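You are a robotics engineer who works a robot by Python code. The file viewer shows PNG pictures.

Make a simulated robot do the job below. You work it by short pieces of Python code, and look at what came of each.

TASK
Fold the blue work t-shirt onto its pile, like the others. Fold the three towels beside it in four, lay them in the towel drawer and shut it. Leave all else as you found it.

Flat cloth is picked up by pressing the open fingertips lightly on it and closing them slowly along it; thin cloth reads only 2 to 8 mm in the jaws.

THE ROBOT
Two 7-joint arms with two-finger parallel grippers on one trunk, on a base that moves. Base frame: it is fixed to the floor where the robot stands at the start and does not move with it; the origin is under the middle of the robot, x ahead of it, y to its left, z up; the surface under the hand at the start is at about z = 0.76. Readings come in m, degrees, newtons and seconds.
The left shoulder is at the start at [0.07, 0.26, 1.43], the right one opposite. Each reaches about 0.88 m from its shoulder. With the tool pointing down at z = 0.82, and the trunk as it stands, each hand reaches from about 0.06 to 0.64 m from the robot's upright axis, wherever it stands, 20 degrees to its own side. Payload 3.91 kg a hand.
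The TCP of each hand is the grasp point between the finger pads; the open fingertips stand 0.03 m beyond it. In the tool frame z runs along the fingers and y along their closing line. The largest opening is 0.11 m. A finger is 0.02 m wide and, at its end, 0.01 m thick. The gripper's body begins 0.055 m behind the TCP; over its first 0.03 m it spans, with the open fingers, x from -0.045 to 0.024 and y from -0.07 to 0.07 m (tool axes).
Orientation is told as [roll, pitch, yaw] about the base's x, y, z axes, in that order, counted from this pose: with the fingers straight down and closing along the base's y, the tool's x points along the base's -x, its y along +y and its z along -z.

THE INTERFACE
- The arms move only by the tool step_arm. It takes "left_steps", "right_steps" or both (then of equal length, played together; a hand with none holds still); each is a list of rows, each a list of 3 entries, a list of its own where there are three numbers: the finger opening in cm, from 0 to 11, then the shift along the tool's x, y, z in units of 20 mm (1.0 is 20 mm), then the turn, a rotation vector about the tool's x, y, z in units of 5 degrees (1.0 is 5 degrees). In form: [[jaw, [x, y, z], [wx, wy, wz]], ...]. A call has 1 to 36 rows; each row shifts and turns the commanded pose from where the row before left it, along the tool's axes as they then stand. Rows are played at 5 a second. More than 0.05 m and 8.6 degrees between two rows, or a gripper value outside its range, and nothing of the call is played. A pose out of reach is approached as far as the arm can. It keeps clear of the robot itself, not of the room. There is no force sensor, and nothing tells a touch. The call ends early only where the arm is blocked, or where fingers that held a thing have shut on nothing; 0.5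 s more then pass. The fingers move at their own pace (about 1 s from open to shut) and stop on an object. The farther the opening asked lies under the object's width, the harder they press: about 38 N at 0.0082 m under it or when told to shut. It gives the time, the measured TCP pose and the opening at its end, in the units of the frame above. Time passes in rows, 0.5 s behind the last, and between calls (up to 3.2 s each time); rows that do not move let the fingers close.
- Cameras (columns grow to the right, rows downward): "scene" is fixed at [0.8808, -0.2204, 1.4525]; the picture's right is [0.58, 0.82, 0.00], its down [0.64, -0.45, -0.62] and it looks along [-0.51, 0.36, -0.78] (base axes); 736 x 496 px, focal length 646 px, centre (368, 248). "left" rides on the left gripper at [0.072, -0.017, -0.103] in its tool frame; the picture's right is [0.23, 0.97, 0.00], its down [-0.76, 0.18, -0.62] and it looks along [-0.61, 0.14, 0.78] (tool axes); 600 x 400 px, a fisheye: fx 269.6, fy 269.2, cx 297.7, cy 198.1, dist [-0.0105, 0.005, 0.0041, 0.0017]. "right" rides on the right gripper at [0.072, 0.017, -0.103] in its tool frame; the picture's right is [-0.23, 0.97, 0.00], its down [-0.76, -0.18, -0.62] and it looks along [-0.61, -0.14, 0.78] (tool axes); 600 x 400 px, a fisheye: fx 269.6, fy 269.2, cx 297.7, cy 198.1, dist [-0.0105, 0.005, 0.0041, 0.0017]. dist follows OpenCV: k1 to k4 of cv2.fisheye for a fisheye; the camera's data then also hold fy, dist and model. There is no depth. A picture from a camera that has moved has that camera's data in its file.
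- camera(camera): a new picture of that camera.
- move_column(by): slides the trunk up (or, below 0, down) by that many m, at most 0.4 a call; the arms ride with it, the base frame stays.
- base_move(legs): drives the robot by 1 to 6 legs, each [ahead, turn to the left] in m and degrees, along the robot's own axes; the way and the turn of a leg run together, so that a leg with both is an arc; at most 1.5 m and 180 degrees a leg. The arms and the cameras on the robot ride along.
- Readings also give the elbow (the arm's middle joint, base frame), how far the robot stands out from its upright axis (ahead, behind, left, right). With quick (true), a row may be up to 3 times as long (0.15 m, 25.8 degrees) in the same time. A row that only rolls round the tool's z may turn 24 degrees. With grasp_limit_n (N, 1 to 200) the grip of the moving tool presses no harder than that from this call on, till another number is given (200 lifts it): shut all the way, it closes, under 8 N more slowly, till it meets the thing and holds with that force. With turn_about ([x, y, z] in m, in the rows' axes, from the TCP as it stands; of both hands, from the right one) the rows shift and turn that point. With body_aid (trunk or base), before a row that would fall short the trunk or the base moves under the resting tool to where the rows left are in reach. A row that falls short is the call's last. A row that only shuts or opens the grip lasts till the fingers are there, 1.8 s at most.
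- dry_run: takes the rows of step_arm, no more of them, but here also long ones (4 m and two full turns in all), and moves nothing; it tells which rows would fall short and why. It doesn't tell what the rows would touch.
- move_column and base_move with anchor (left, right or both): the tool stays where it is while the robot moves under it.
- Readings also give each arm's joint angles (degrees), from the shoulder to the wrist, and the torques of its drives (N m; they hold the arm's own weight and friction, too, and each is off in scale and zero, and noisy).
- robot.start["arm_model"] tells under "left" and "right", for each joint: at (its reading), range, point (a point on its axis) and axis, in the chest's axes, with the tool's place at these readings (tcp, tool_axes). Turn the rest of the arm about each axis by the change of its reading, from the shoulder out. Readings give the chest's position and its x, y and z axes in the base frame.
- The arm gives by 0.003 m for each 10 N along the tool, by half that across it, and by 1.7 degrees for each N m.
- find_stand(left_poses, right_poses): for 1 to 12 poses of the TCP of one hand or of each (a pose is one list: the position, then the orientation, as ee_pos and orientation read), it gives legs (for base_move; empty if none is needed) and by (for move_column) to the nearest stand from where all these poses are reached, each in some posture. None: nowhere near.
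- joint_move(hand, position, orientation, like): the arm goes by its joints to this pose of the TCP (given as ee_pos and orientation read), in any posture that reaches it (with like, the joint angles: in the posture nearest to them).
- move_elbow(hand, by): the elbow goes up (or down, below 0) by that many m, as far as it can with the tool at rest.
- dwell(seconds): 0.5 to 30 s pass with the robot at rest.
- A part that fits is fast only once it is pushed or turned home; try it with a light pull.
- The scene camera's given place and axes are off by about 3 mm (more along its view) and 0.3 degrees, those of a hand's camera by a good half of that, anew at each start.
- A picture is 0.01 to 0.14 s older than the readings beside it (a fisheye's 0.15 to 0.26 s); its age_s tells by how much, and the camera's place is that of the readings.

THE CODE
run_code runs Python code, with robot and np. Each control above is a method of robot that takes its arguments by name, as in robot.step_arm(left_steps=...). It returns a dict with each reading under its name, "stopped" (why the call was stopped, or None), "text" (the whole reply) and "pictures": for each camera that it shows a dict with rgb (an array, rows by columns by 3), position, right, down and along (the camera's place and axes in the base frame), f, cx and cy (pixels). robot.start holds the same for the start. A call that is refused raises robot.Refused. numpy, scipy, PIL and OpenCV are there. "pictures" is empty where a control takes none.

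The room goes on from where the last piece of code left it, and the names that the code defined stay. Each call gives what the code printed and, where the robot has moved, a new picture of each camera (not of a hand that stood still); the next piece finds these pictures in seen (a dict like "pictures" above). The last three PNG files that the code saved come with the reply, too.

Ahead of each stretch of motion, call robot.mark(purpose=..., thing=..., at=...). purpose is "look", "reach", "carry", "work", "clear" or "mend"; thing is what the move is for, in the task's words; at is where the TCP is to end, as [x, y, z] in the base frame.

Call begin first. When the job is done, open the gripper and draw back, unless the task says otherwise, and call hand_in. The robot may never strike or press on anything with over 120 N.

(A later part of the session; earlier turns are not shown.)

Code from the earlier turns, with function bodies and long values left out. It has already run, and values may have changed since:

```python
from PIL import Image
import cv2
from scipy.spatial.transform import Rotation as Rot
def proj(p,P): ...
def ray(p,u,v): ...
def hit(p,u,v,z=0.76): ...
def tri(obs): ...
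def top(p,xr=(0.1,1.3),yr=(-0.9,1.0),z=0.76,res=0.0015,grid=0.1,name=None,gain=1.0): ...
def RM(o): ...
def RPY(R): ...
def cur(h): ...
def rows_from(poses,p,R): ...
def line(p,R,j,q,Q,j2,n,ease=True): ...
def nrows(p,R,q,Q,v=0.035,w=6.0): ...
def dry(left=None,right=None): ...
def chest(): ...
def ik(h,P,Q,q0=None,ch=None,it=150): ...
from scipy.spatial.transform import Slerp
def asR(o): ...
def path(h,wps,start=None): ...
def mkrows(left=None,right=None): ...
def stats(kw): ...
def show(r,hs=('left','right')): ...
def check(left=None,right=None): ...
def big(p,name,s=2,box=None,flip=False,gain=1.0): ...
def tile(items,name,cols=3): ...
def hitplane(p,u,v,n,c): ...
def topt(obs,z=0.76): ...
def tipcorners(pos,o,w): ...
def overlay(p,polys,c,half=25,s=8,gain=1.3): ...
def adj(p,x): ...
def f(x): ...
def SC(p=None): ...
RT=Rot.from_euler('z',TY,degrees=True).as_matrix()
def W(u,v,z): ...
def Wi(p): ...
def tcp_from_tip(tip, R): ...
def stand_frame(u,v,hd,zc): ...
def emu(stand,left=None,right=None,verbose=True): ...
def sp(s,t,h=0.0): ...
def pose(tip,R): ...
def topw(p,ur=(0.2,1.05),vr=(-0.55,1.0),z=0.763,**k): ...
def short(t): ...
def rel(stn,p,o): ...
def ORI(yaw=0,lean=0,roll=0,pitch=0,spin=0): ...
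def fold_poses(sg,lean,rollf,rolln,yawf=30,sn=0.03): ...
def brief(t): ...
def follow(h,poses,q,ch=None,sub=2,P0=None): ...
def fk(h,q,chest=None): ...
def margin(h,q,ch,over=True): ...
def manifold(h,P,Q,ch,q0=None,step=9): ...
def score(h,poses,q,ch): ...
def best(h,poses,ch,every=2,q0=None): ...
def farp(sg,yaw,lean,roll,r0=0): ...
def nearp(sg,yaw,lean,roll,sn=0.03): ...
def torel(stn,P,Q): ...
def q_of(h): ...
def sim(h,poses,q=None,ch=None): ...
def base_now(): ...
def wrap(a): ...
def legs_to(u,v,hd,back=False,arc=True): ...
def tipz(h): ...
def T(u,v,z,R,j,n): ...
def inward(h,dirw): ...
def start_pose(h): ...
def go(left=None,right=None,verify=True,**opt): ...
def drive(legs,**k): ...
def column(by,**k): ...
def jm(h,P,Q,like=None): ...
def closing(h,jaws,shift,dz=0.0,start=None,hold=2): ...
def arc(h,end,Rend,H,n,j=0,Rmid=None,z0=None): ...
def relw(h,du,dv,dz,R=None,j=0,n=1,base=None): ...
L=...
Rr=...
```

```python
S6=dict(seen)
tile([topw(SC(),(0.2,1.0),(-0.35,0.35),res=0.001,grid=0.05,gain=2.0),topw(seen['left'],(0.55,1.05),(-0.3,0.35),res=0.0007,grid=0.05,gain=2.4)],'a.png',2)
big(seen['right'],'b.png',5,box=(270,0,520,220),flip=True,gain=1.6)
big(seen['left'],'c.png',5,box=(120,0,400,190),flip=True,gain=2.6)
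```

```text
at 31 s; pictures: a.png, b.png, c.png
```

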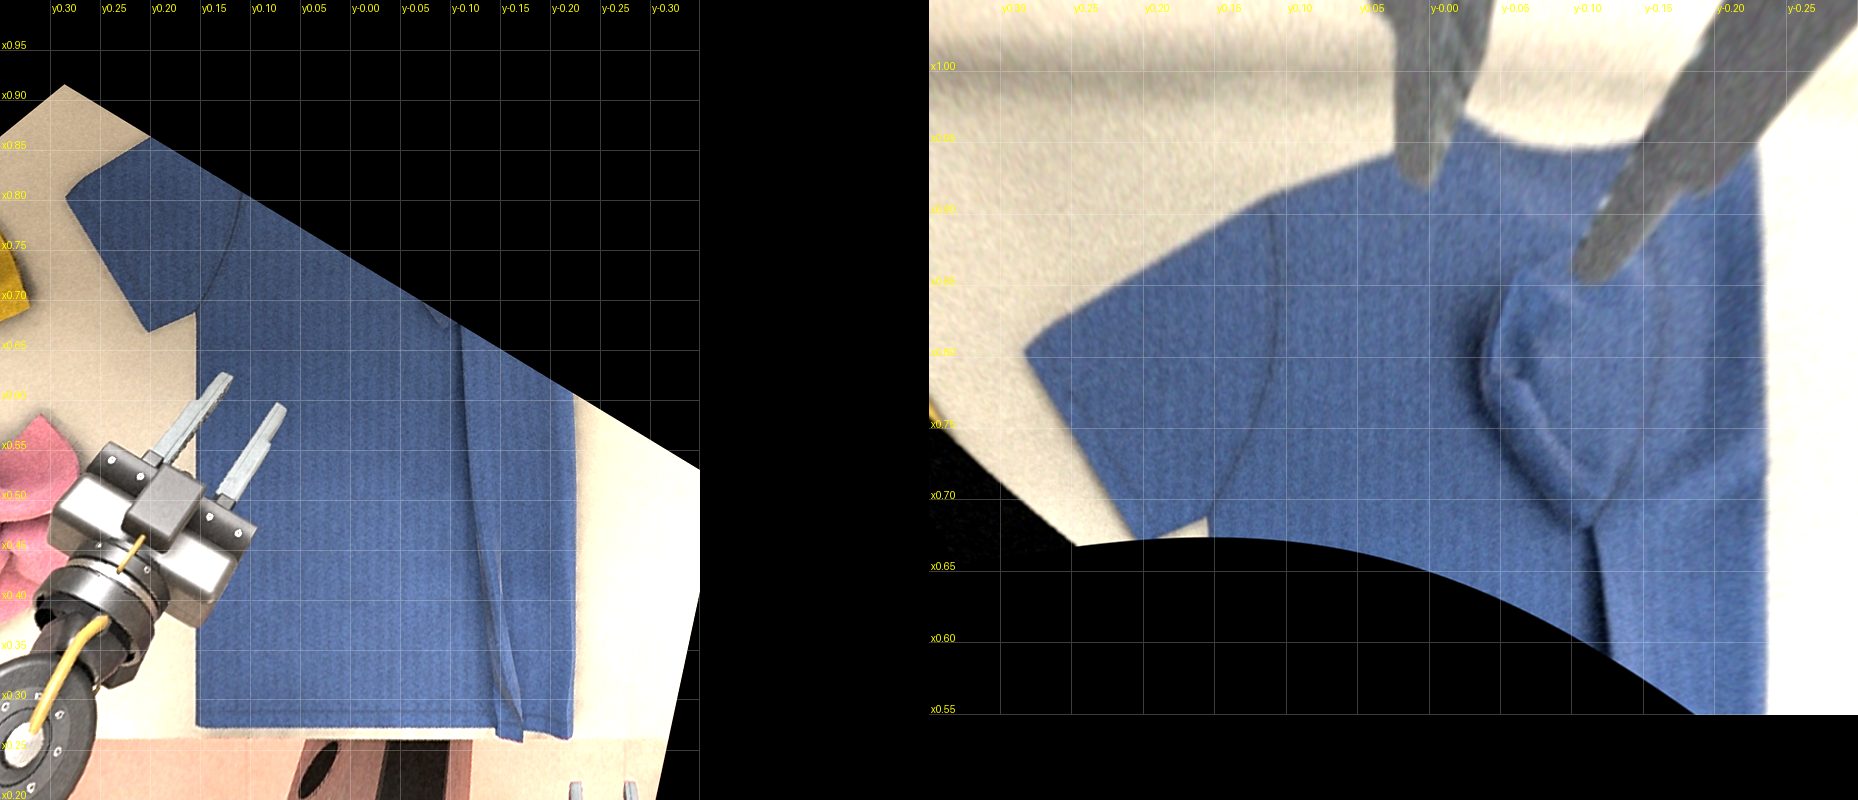

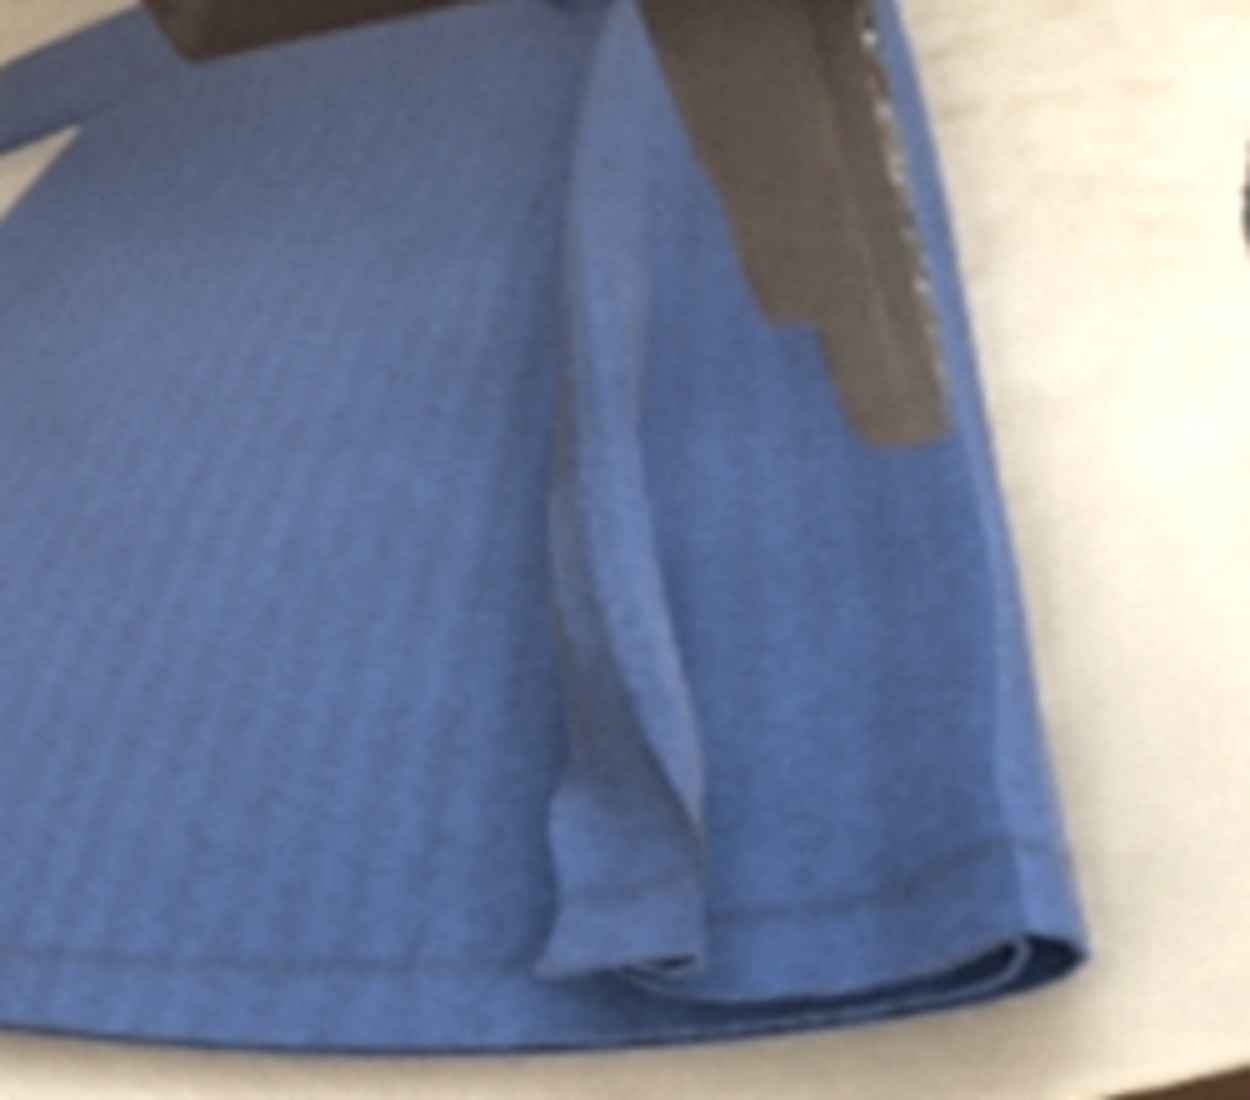

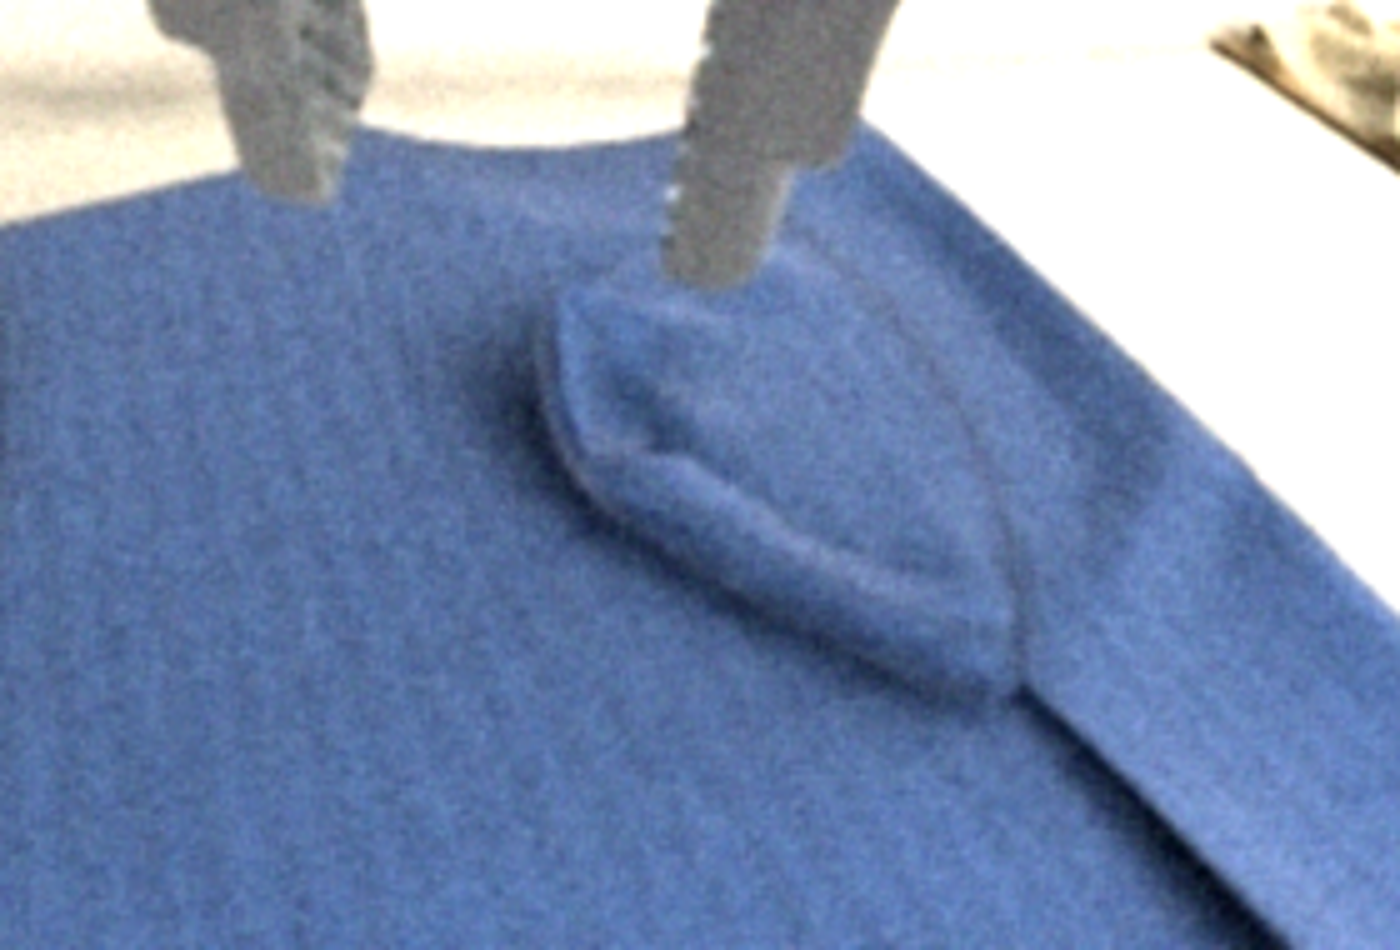

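```python
RS=ORI(-56,10);RS2=ORI(8,16)
L=path('left',[T(0.775,-0.10,0.83,ORI(-50,18),4,6),T(0.79,-0.112,0.769,RS,4,4),T(0.772,-0.082,0.768,RS,4,2),T(0.722,-0.002,0.767,RS,4,6),T(0.68,0.03,0.84,ORI(-45,20),4,3),T(0.66,0.04,0.92,ORI(-35,30),4,3)])
Rr=path('right',[T(0.295,-0.205,0.81,RS2,0.4,6),T(0.296,-0.192,0.770,RS2,0.4,4),T(0.296,-0.172,0.768,RS2,0.4,2),T(0.296,-0.10,0.767,RS2,0.4,6),T(0.30,-0.11,0.81,ORI(6,20),3.6,3),T(0.30,-0.19,0.85,ORI(4,24),3.6,3)])
sim('left',L);sim('right',Rr)
if check(L,Rr):
    robot.mark(purpose='work',thing='blue work t-shirt, smooth the folded edge',at=[float(a) for a in L[17][0]])
    r=go(L,Rr)
```

```text
left margin 12.2 j4 at 23 / 24 end [-51.6  55.2  33.9 131.8 -52.6 -41.1  99.3] elbow [0.496 0.318 1.194] min elbow z 1.093
right margin 12.2 cam at 5 / 24 end [ 12.5   6.2 -83.8 116.6   2.7 -91.5  30.9] elbow [-0.043 -0.379  0.97 ] min elbow z 0.961
{'left_steps': (24, np.float64(0.047), np.float64(5.0)), 'right_steps': (24, np.float64(0.0387), np.float64(1.9))}
every row is in reach
left err mm [-0.3  0.  -1.1]
right err mm [ 1.2 -0.2 -0.4]
left [0.6559, -0.0044, 0.9499] [0.0, -30.0, -39.4] w 0.0403 q [-51.1, 54.5, 33.9, 131.9, -53.2, -41.3, 98.9] elb [0.493, 0.318, 1.191]
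right [0.2834, -0.2117, 0.8811] [-0.1, -24.0, -0.3] w 0.0357 q [12.6, 6.2, -83.9, 116.5, 2.8, -91.4, 31.0] elb [-0.043, -0.38, 0.971]
t 36.0 stopped None base [0.0825, -0.0927, -52.8] chest [0.0792, -0.0909, 1.3403]
at 36 s; pictures: scene, right, left
```

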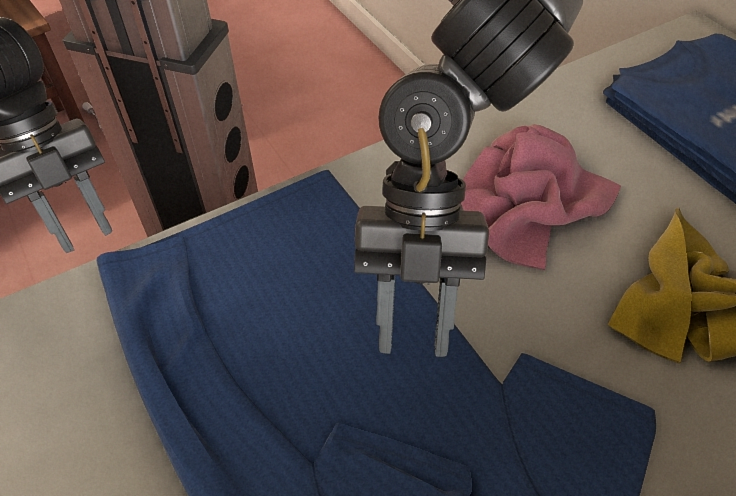

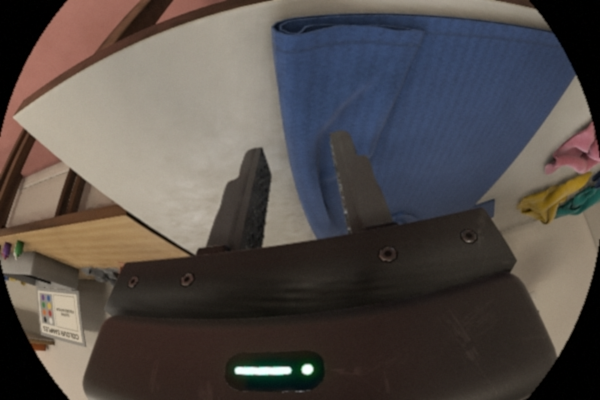

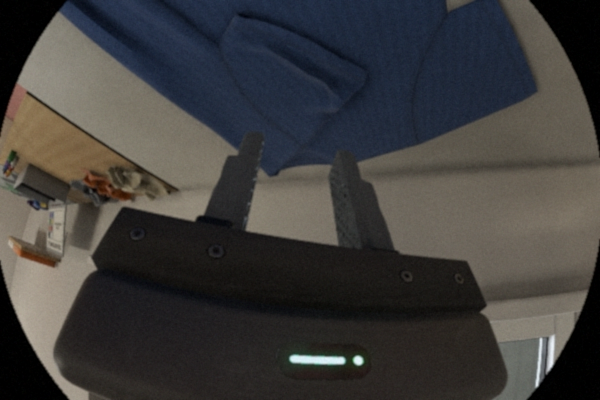

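```python
S7=dict(seen)
tile([topw(SC(),(0.2,1.0),(-0.35,0.35),res=0.001,grid=0.05,gain=2.0),topw(seen['left'],(0.55,1.05),(-0.3,0.35),res=0.0007,grid=0.05,gain=2.4)],'a.png',2)
big(seen['left'],'c.png',5,box=(120,0,400,190),flip=True,gain=2.6)
```

```text
at 36 s; pictures: a.png, c.png
```

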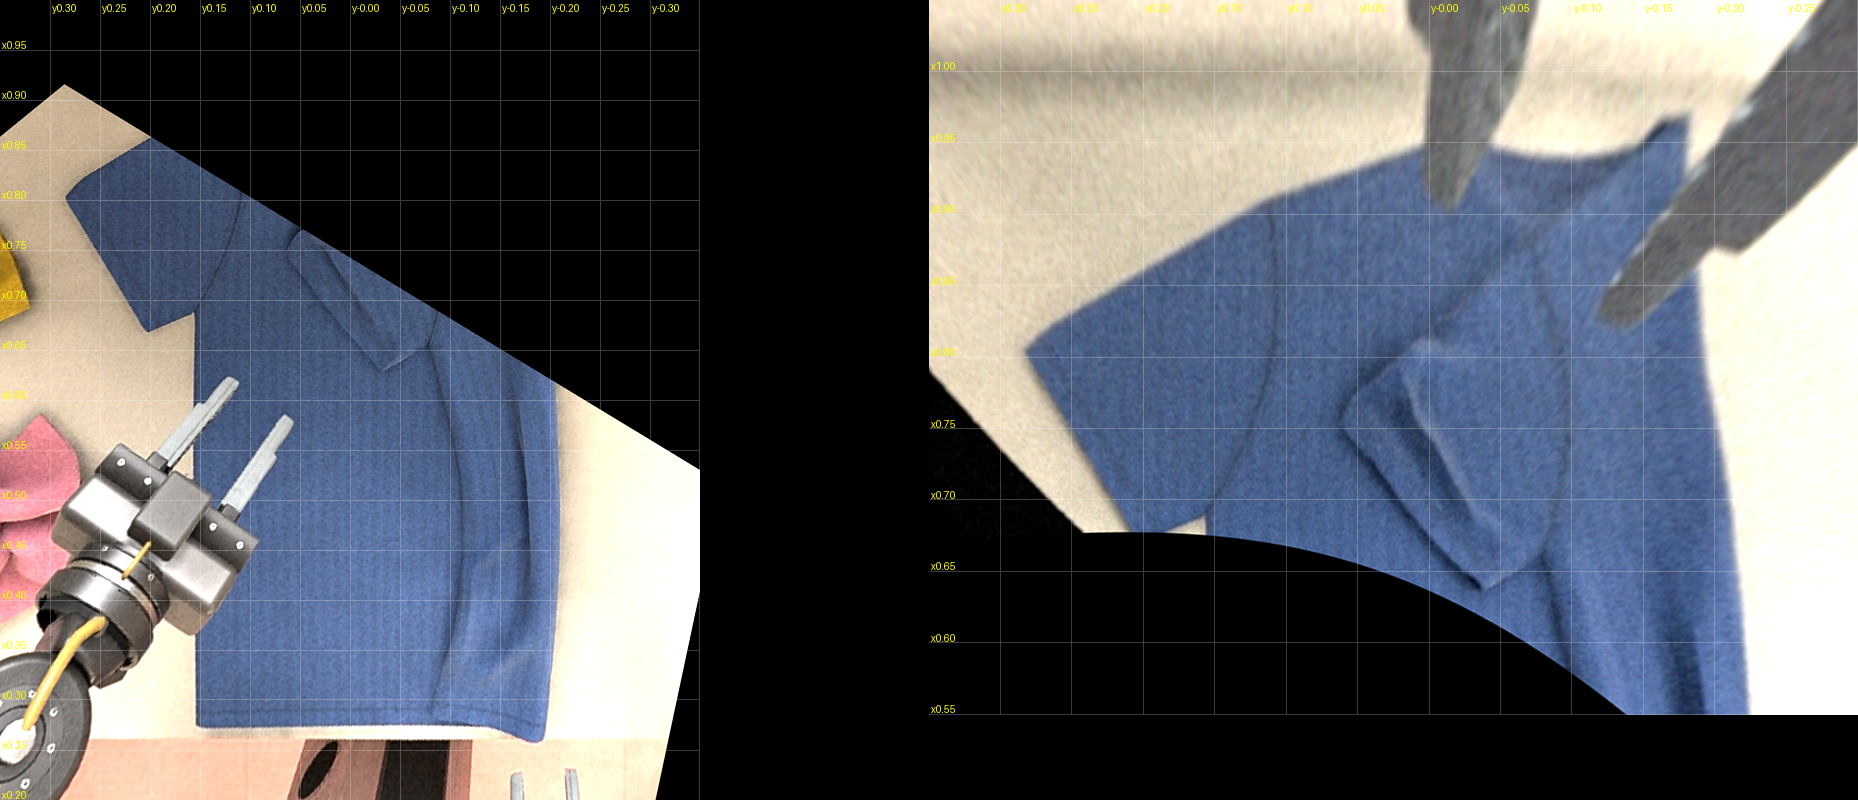

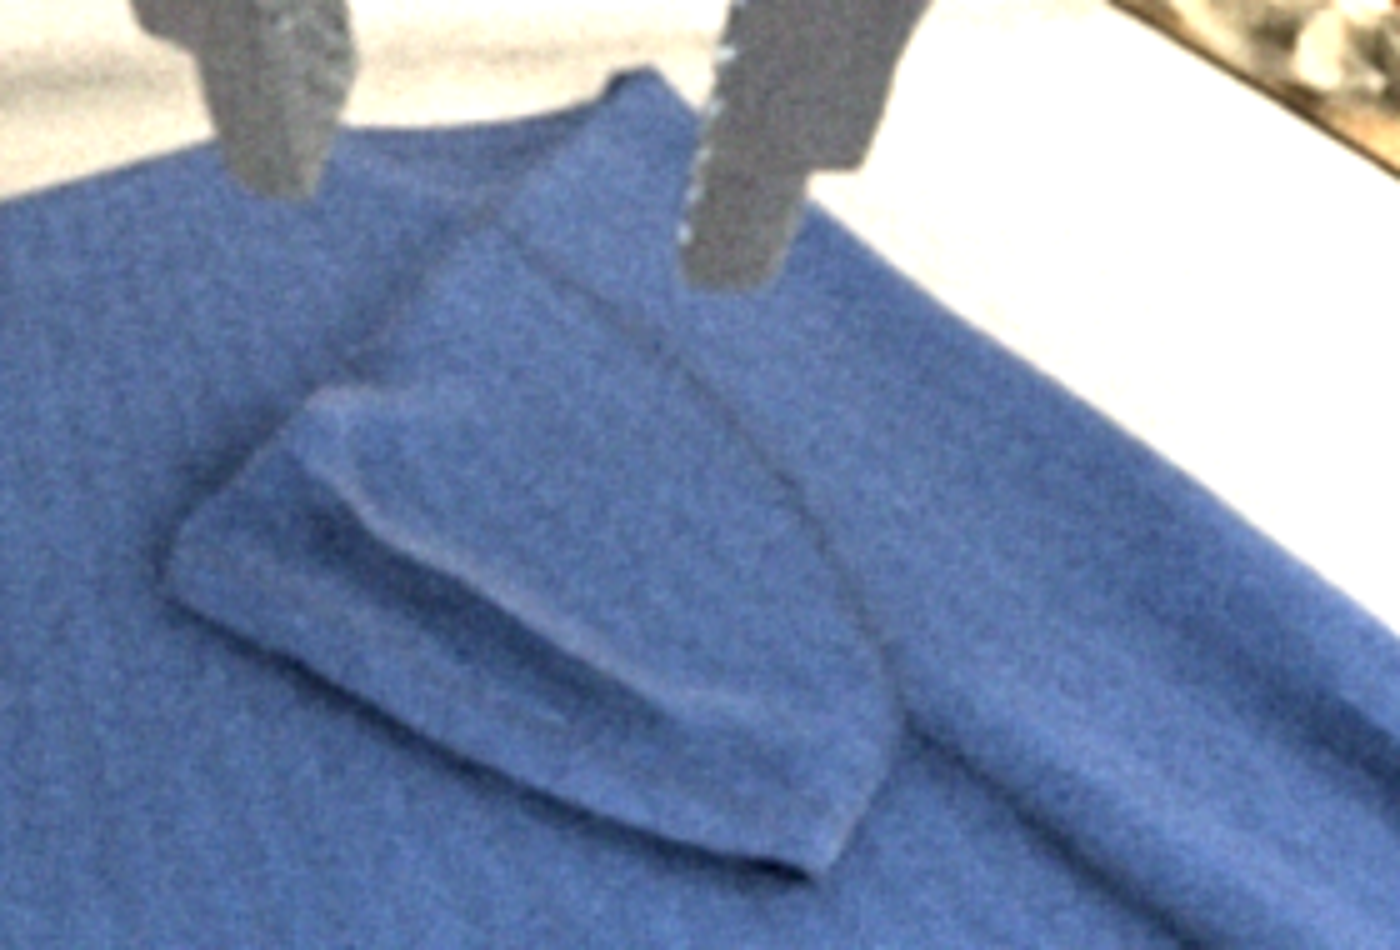

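```python
big(seen['right'],'a.png',6,box=(255,0,465,160),flip=True,gain=1.8)
def enh(p,name,box,s,flip=False,lo=2,hi=98):
    im=p['rgb'][box[1]:box[3],box[0]:box[2]].astype(float);g=cv2.GaussianBlur(im,(0,0),0.8).mean(2)
    m=im[...,2]>im[...,0]*1.25
    a,b=np.percentile(g[m] if m.sum()>100 else g,[lo,hi]);I=Image.fromarray(np.clip((g-a)/(b-a)*220+15,0,255).astype('u1'))
    I=I.resize((int(I.size[0]*s),int(I.size[1]*s)),Image.BICUBIC)
    (I.rotate(180) if flip else I).save(name)
enh(seen['scene'],'b.png',(70,160,520,496),3)
enh(seen['left'],'c.png',(50,0,550,190),3,True)
```

```text
at 36 s; pictures: a.png, b.png, c.png
```

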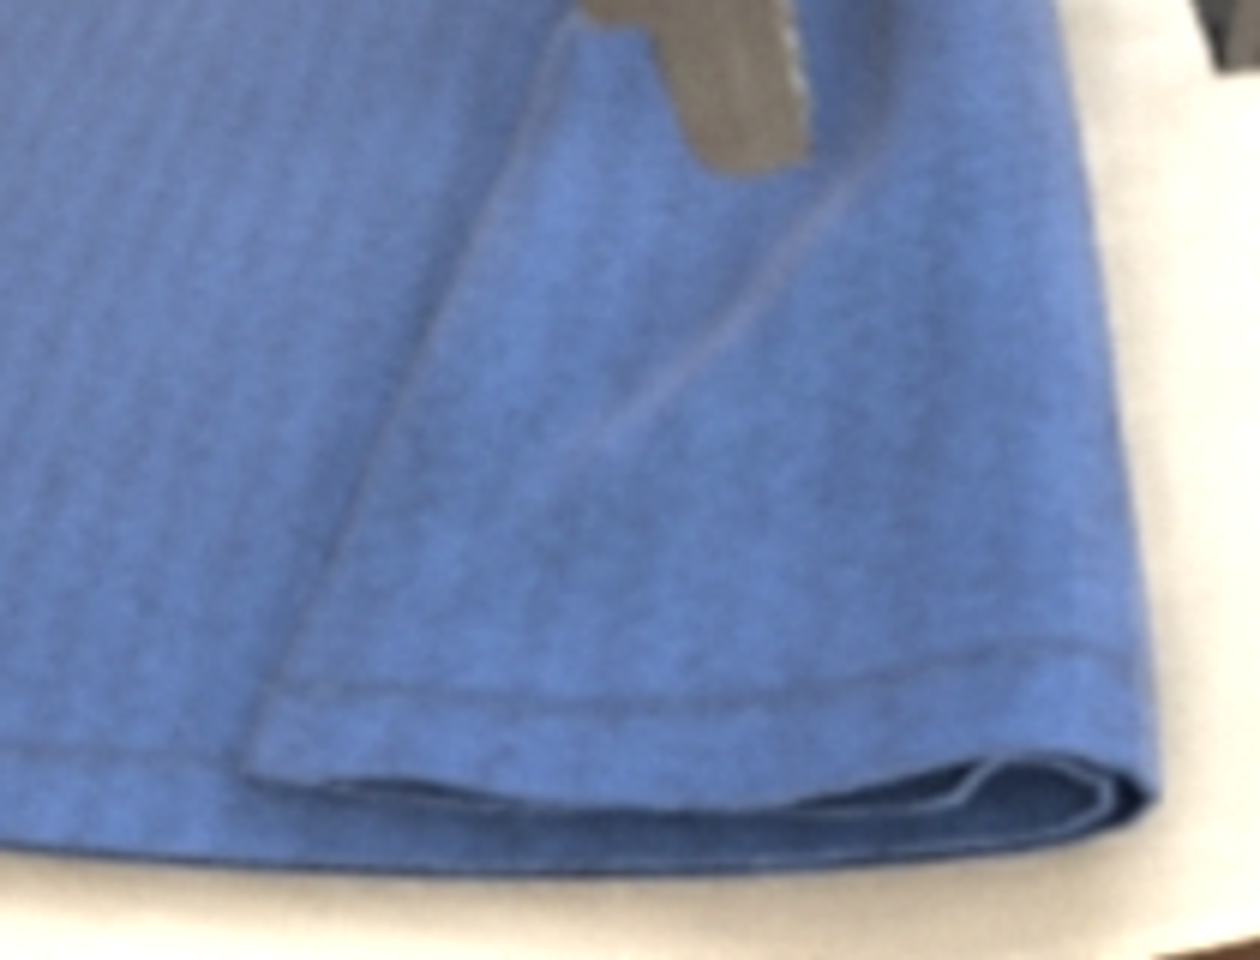

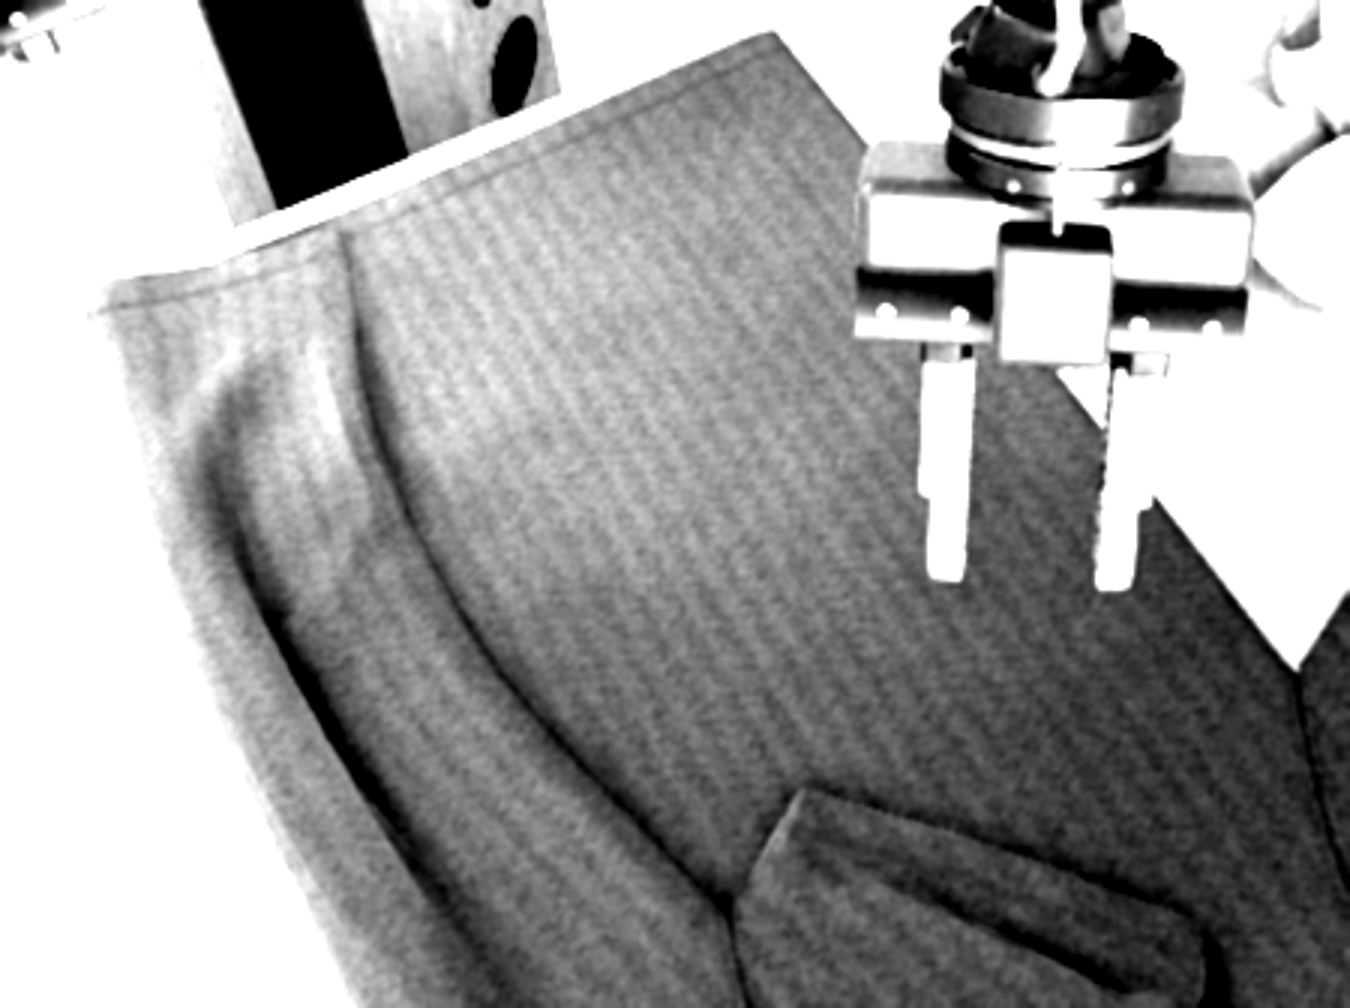

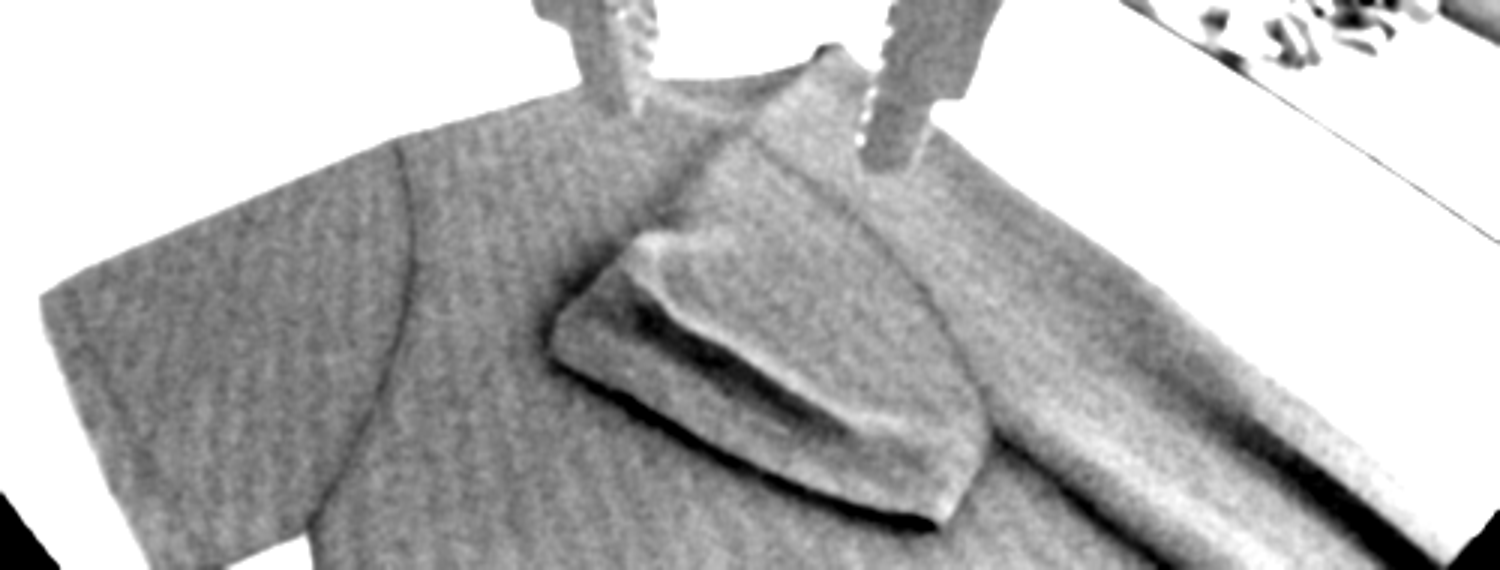

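```python
RA=ORI(-84,16);RB=ORI(-93,16);RH=ORI(8,16)
L=path('left',[T(0.765,-0.06,0.83,ORI(-72,22),8,6),T(0.785,-0.082,0.767,RA,8,4),T(0.785,-0.082,0.766,RA,8,1),T(0.818,-0.138,0.766,RB,8,7)])
Rr=path('right',[T(0.31,-0.125,0.82,RH,0.4,6),T(0.31,-0.115,0.767,RH,0.4,4),T(0.31,-0.115,0.766,RH,0.4,1),T(0.307,-0.158,0.766,RH,0.4,7)])
sim('left',L);sim('right',Rr)
if check(L,Rr):
    robot.mark(purpose='mend',thing='blue work t-shirt, slide the fold back out',at=[float(a) for a in L[-1][0]])
    r=go(L,Rr)
    tile([topw(SC(robot.camera(camera='scene')['pictures']['scene']),(0.2,1.0),(-0.35,0.35),res=0.001,grid=0.05,gain=2.0)],'a.png',1)
```

```text
left margin 18.6 j4 at 0 / 18 end [ 35.9  44.1 -32.8  45.4 -64.6 -18.1  19.3] elbow [0.642 0.015 1.126] min elbow z 1.117
right margin 12.1 j2 at 5 / 18 end [  6.5   0.1 -79.3  97.5  -1.  -83.8  24.6] elbow [-0.033 -0.325  0.965] min elbow z 0.965
{'left_steps': (18, np.float64(0.0368), np.float64(6.3)), 'right_steps': (18, np.float64(0.0175), np.float64(1.5))}
every row is in reach
left err mm [-0.5 -0.2 -1.4]
right err mm [ 0.6 -0.5 -0.1]
left [0.805, -0.1991, 0.7962] [-0.2, -16.1, -97.0] w 0.0802 q [36.1, 43.8, -32.9, 44.4, -64.5, -17.8, 18.8] elb [0.641, 0.012, 1.126]
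right [0.2965, -0.1805, 0.7975] [-0.1, -16.1, 3.8] w 0.0034 q [6.7, 0.0, -79.4, 97.3, -1.0, -83.8, 24.7] elb [-0.032, -0.326, 0.965]
t 40.6 stopped None base [0.0825, -0.0927, -52.8] chest [0.0779, -0.0912, 1.3403]
at 41 s; pictures: scene, right, left, a.png
```

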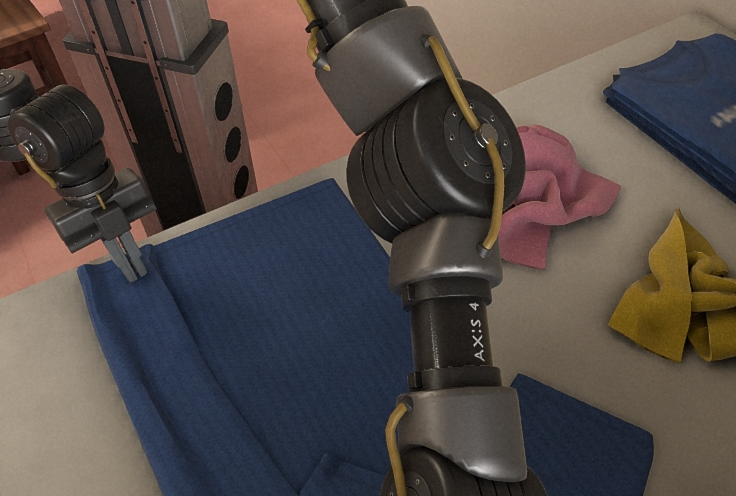

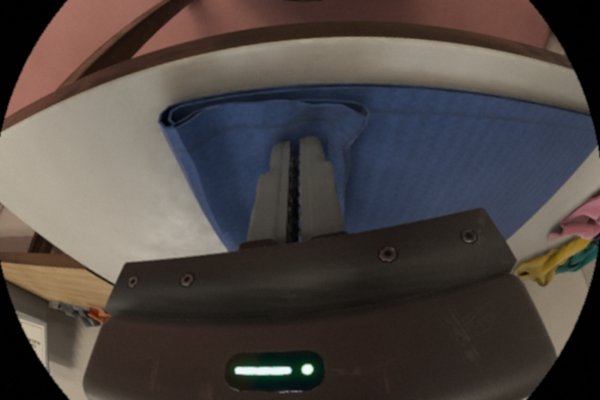

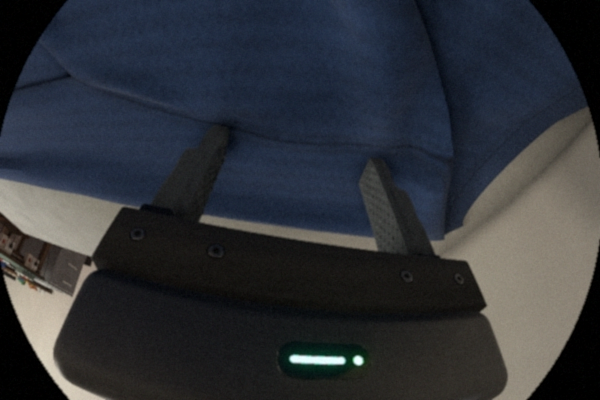

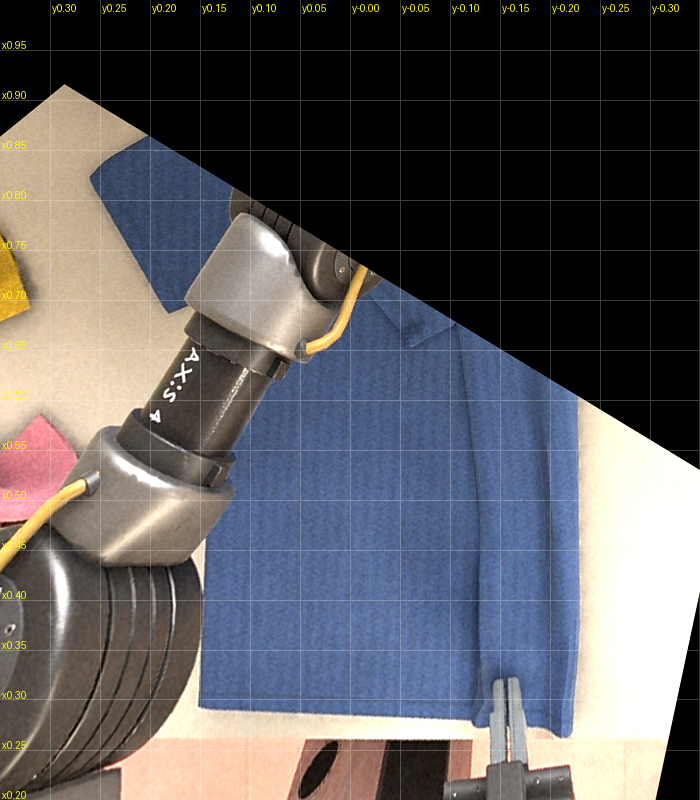

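```python
L=path('left',[relw('left',0,0,0.04,j=8,n=3),T(0.74,-0.06,0.88,ORI(-55,22),6,6),T(0.66,0.04,0.94,ORI(-25,26),4,6)])
Rr=path('right',[relw('right',0,0,0.04,j=0.4,n=3),T(0.32,-0.24,0.85,ORI(-5,24),3.6,6),T(0.33,-0.33,0.88,ORI(-20,30),3.6,6)])
sim('left',L);sim('right',Rr)
if check(L,Rr):
    robot.mark(purpose='clear',thing='blue work t-shirt',at=[float(a) for a in L[-1][0]])
    r=go(L,Rr)
    P=r['pictures'];print(P.keys())
def pics(*cs): return {c:(SC(robot.camera(camera=c)['pictures'][c]) if c=='scene' else robot.camera(camera=c)['pictures'][c]) for c in (cs or('scene','left','right'))}
S8=pics()
tile([topw(S8['scene'],(0.2,1.0),(-0.35,0.35),res=0.001,grid=0.05,gain=2.0),topw(S8['left'],(0.55,1.05),(-0.35,0.3),res=0.0007,grid=0.05,gain=2.2)],'a.png',2)
```

```text
left margin 8.4 j4 at 14 / 15 end [-46.5  64.9  31.1 135.6 -68.6 -43.9 130.7] elbow [0.552 0.293 1.22 ] min elbow z 1.13
right margin 14.6 cam at 2 / 15 end [ 20.5  13.9 -76.4 120.5   6.8 -92.1  44.5] elbow [-0.052 -0.452  0.992] min elbow z 0.965
{'left_steps': (15, np.float64(0.0276), np.float64(6.4)), 'right_steps': (15, np.float64(0.0191), np.float64(2.7))}
every row is in reach
left err mm [ 0.1  0.  -1.4]
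right err mm [ 0.8 -0.8  0. ]
left [0.6576, -0.0064, 0.9699] [-0.1, -26.1, -29.0] w 0.0403 q [-46.2, 64.3, 31.2, 135.7, -68.9, -44.1, 130.5] elb [0.549, 0.293, 1.217]
right [0.3, -0.3515, 0.911] [0.0, -29.7, -24.1] w 0.0353 q [19.8, 13.6, -75.3, 120.5, 6.5, -92.3, 43.6] elb [-0.053, -0.448, 0.99]
t 44.4 stopped None base [0.0825, -0.0927, -52.8] chest [0.0786, -0.0914, 1.3399]
dict_keys([])
at 44 s; pictures: scene, right, left, a.png
```

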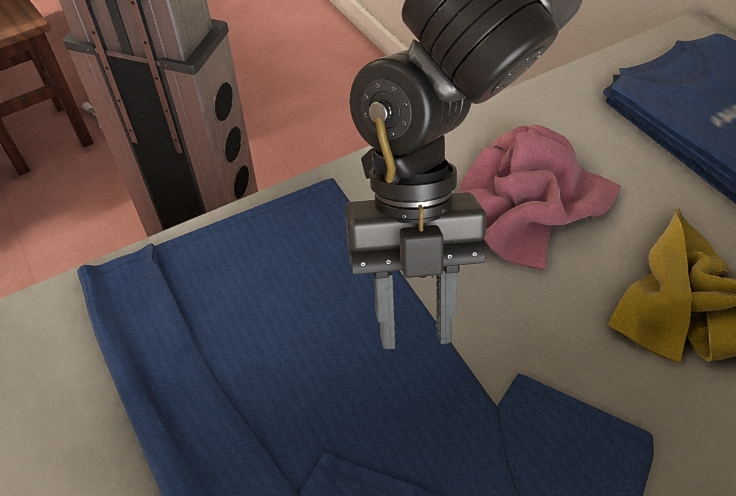

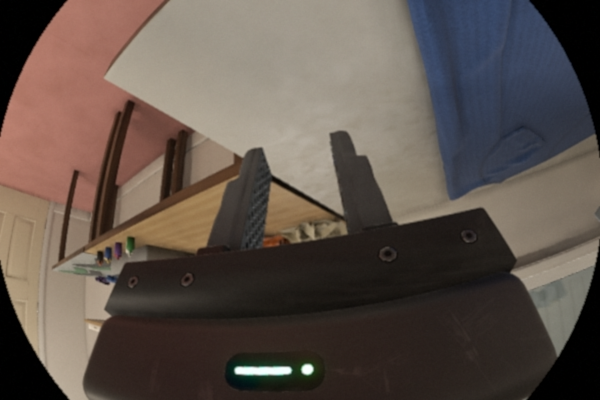

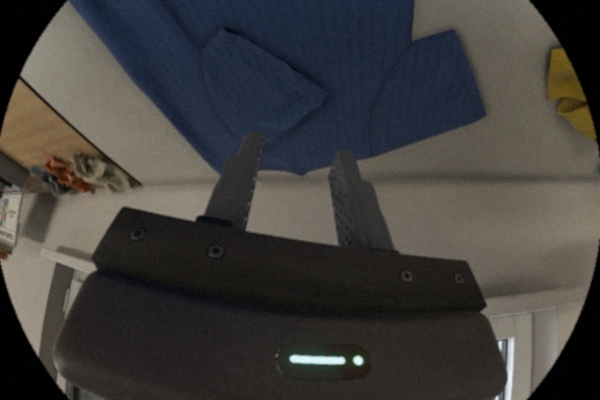

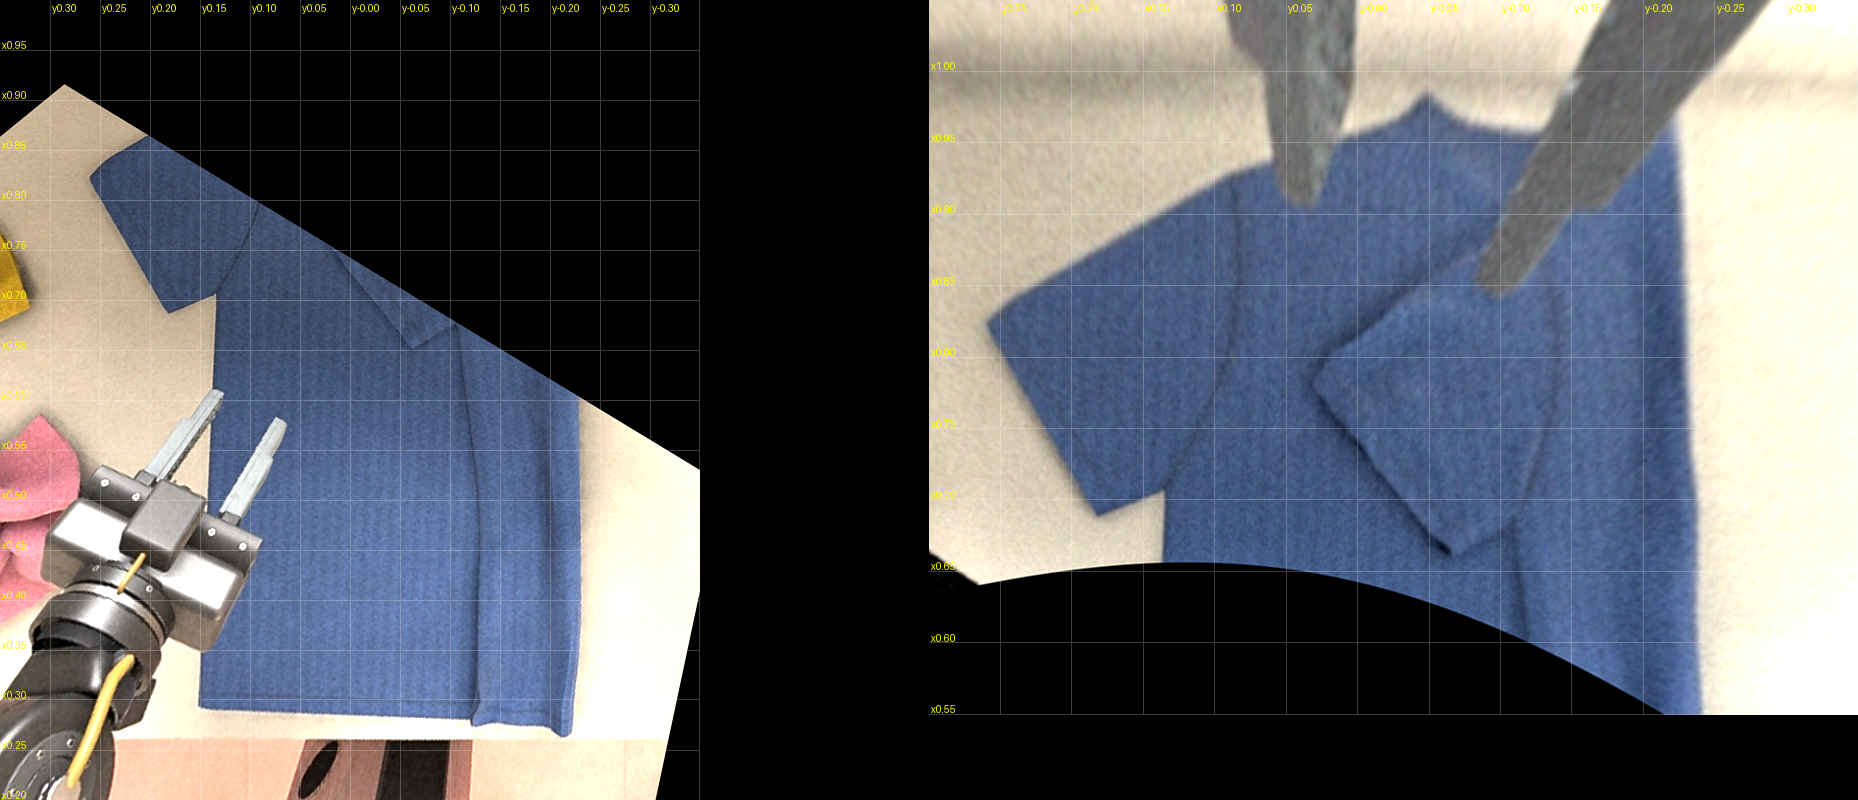

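```python
RA=ORI(-84,18);RB=ORI(-92,18)
L=path('left',[T(0.79,-0.085,0.84,ORI(-66,22),8,8),T(0.822,-0.115,0.771,RA,8,4),T(0.822,-0.115,0.7685,RA,8,1),T(0.832,-0.166,0.7685,RB,8,7)])
sim('left',L)
if check(L,None):
    robot.mark(purpose='mend',thing='blue work t-shirt, slide the fold back out at the shoulder',at=[float(a) for a in L[-1][0]])
    r=go(L,None);print(tipz('left'))
    S9=pics()
    tile([topw(S9['scene'],(0.2,1.0),(-0.35,0.35),res=0.001,grid=0.05,gain=2.0),topw(S9['right'],(0.45,1.05),(-0.35,0.2),z=0.77,res=0.0008,grid=0.05,gain=1.6)],'a.png',2)
```

```text
left margin 13.7 j4 at 0 / 20 end [ 41.9  40.9 -36.5  36.1 -62.7 -14.9  16.2] elbow [ 0.646 -0.02   1.134] min elbow z 1.122
{'left_steps': (20, np.float64(0.0311), np.float64(5.1))}
every row is in reach
left err mm [-0.6 -0.9 -2.1]
left [0.817, -0.2276, 0.798] [-0.1, -18.2, -96.1] w 0.0802 q [42.0, 40.6, -36.6, 35.2, -62.4, -14.5, 15.7] elb [0.645, -0.023, 1.134]
t 49.0 stopped None base [0.0825, -0.0927, -52.8] chest [0.078, -0.0913, 1.3399]
[ 0.8314 -0.167   0.7664]
at 49 s; pictures: scene, left, a.png
```

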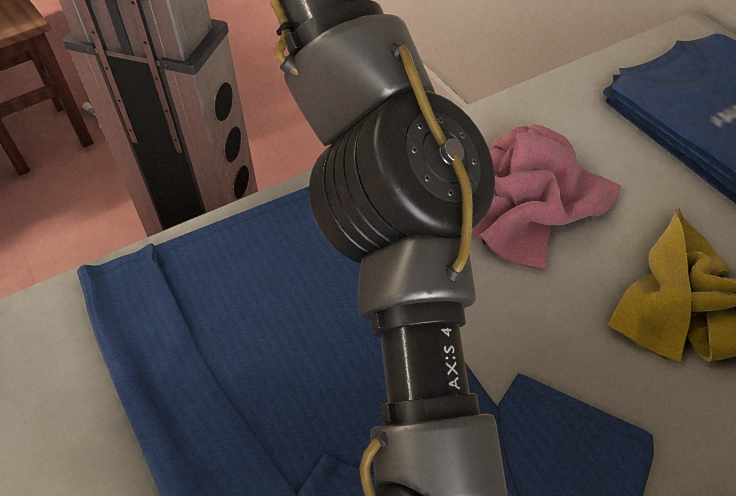

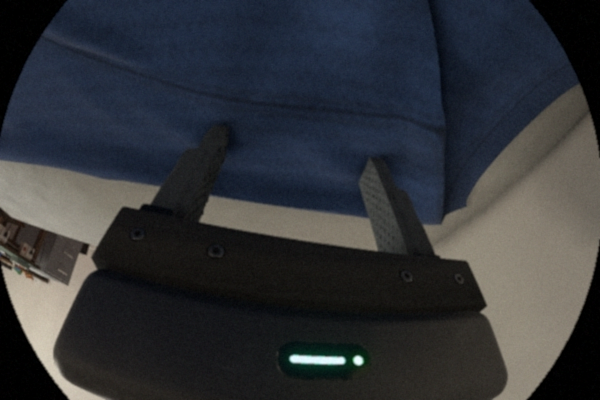

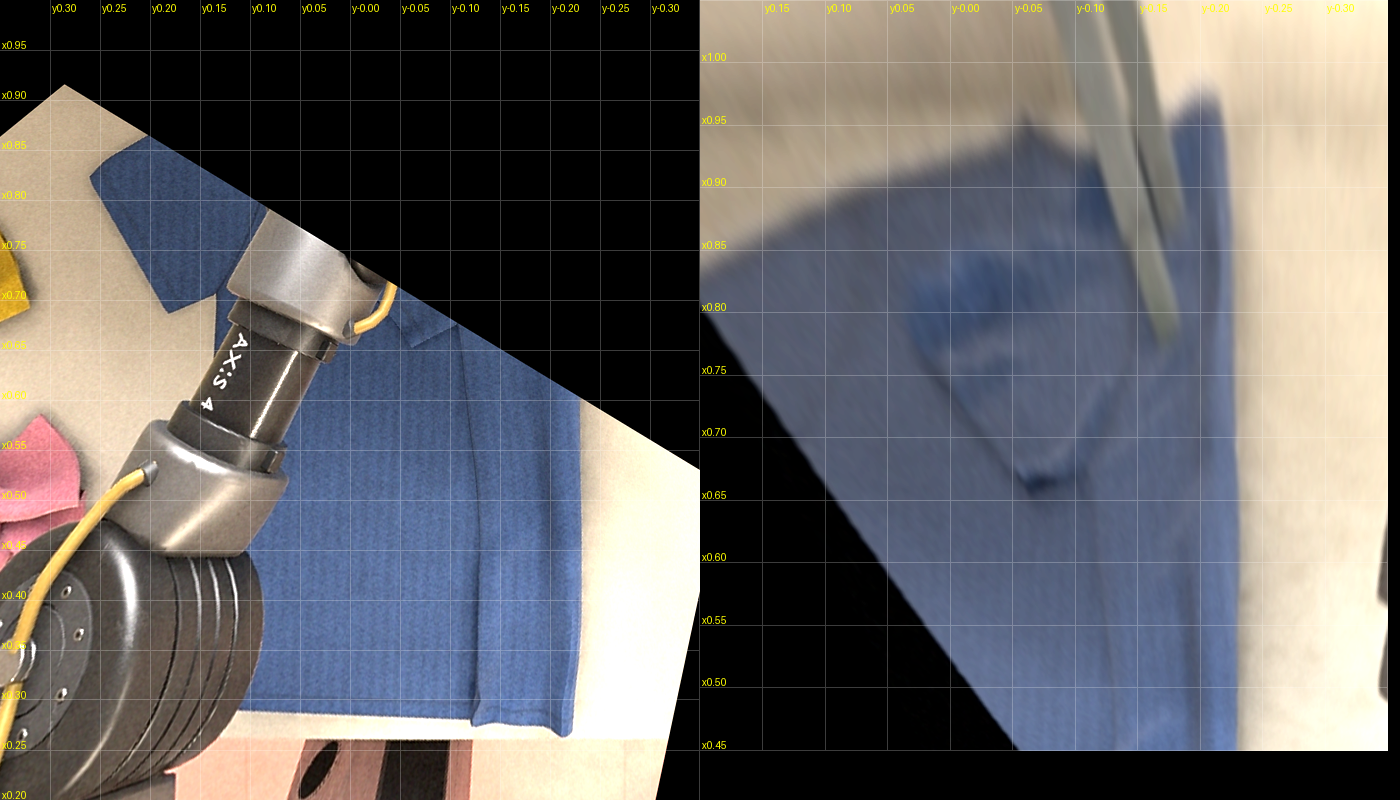

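```python
RC=ORI(-6,28,-1.7)
L=path('left',[relw('left',0,0.005,0.03,ORI(-82,20),j=7,n=3),T(0.868,-0.105,0.80,ORI(-14,27,-1.7),5,11),T(0.878,-0.100,0.7605,RC,5,4)])
p,Q,_=L[-1]
L+=[L[-1]]+closing('left',[6,7,8,9,10,10.8],-Q[:,1]*0.029,0,start=(p,Q),hold=1)
sim('left',L)
if check(L,None):
    robot.mark(purpose='mend',thing='blue work t-shirt, slide the fold back out at the shoulder',at=[float(a) for a in L[-1][0]])
    r=go(L,None);print(tipz('left'))
    S9=pics()
    tile([topw(S9['left'],(0.75,1.05),(-0.35,0.1),res=0.0006,grid=0.05,gain=2.4),topw(S9['right'],(0.45,1.05),(-0.35,0.2),z=0.77,res=0.0008,grid=0.05,gain=1.6)],'a.png',2)
```

```text
left margin 19.7 j5 at 1 / 26 end [ 19.4  38.1 -15.6  63.4 -30.7 -50.4  82.6] elbow [0.586 0.046 1.064] min elbow z 1.064
{'left_steps': (26, np.float64(0.0134), np.float64(6.2))}
every row is in reach
left err mm [0.3 1.2 1.7]
left [0.8584, -0.1895, 0.7942] [-1.5, -28.6, -9.1] w 0.1079 q [19.0, 37.8, -14.9, 63.8, -29.8, -51.3, 81.5] elb [0.584, 0.046, 1.062]
t 54.8 stopped None base [0.0825, -0.0927, -52.8] chest [0.0768, -0.0911, 1.34]
[ 0.8755 -0.1274  0.7631]
at 55 s; pictures: scene, left, a.png
```

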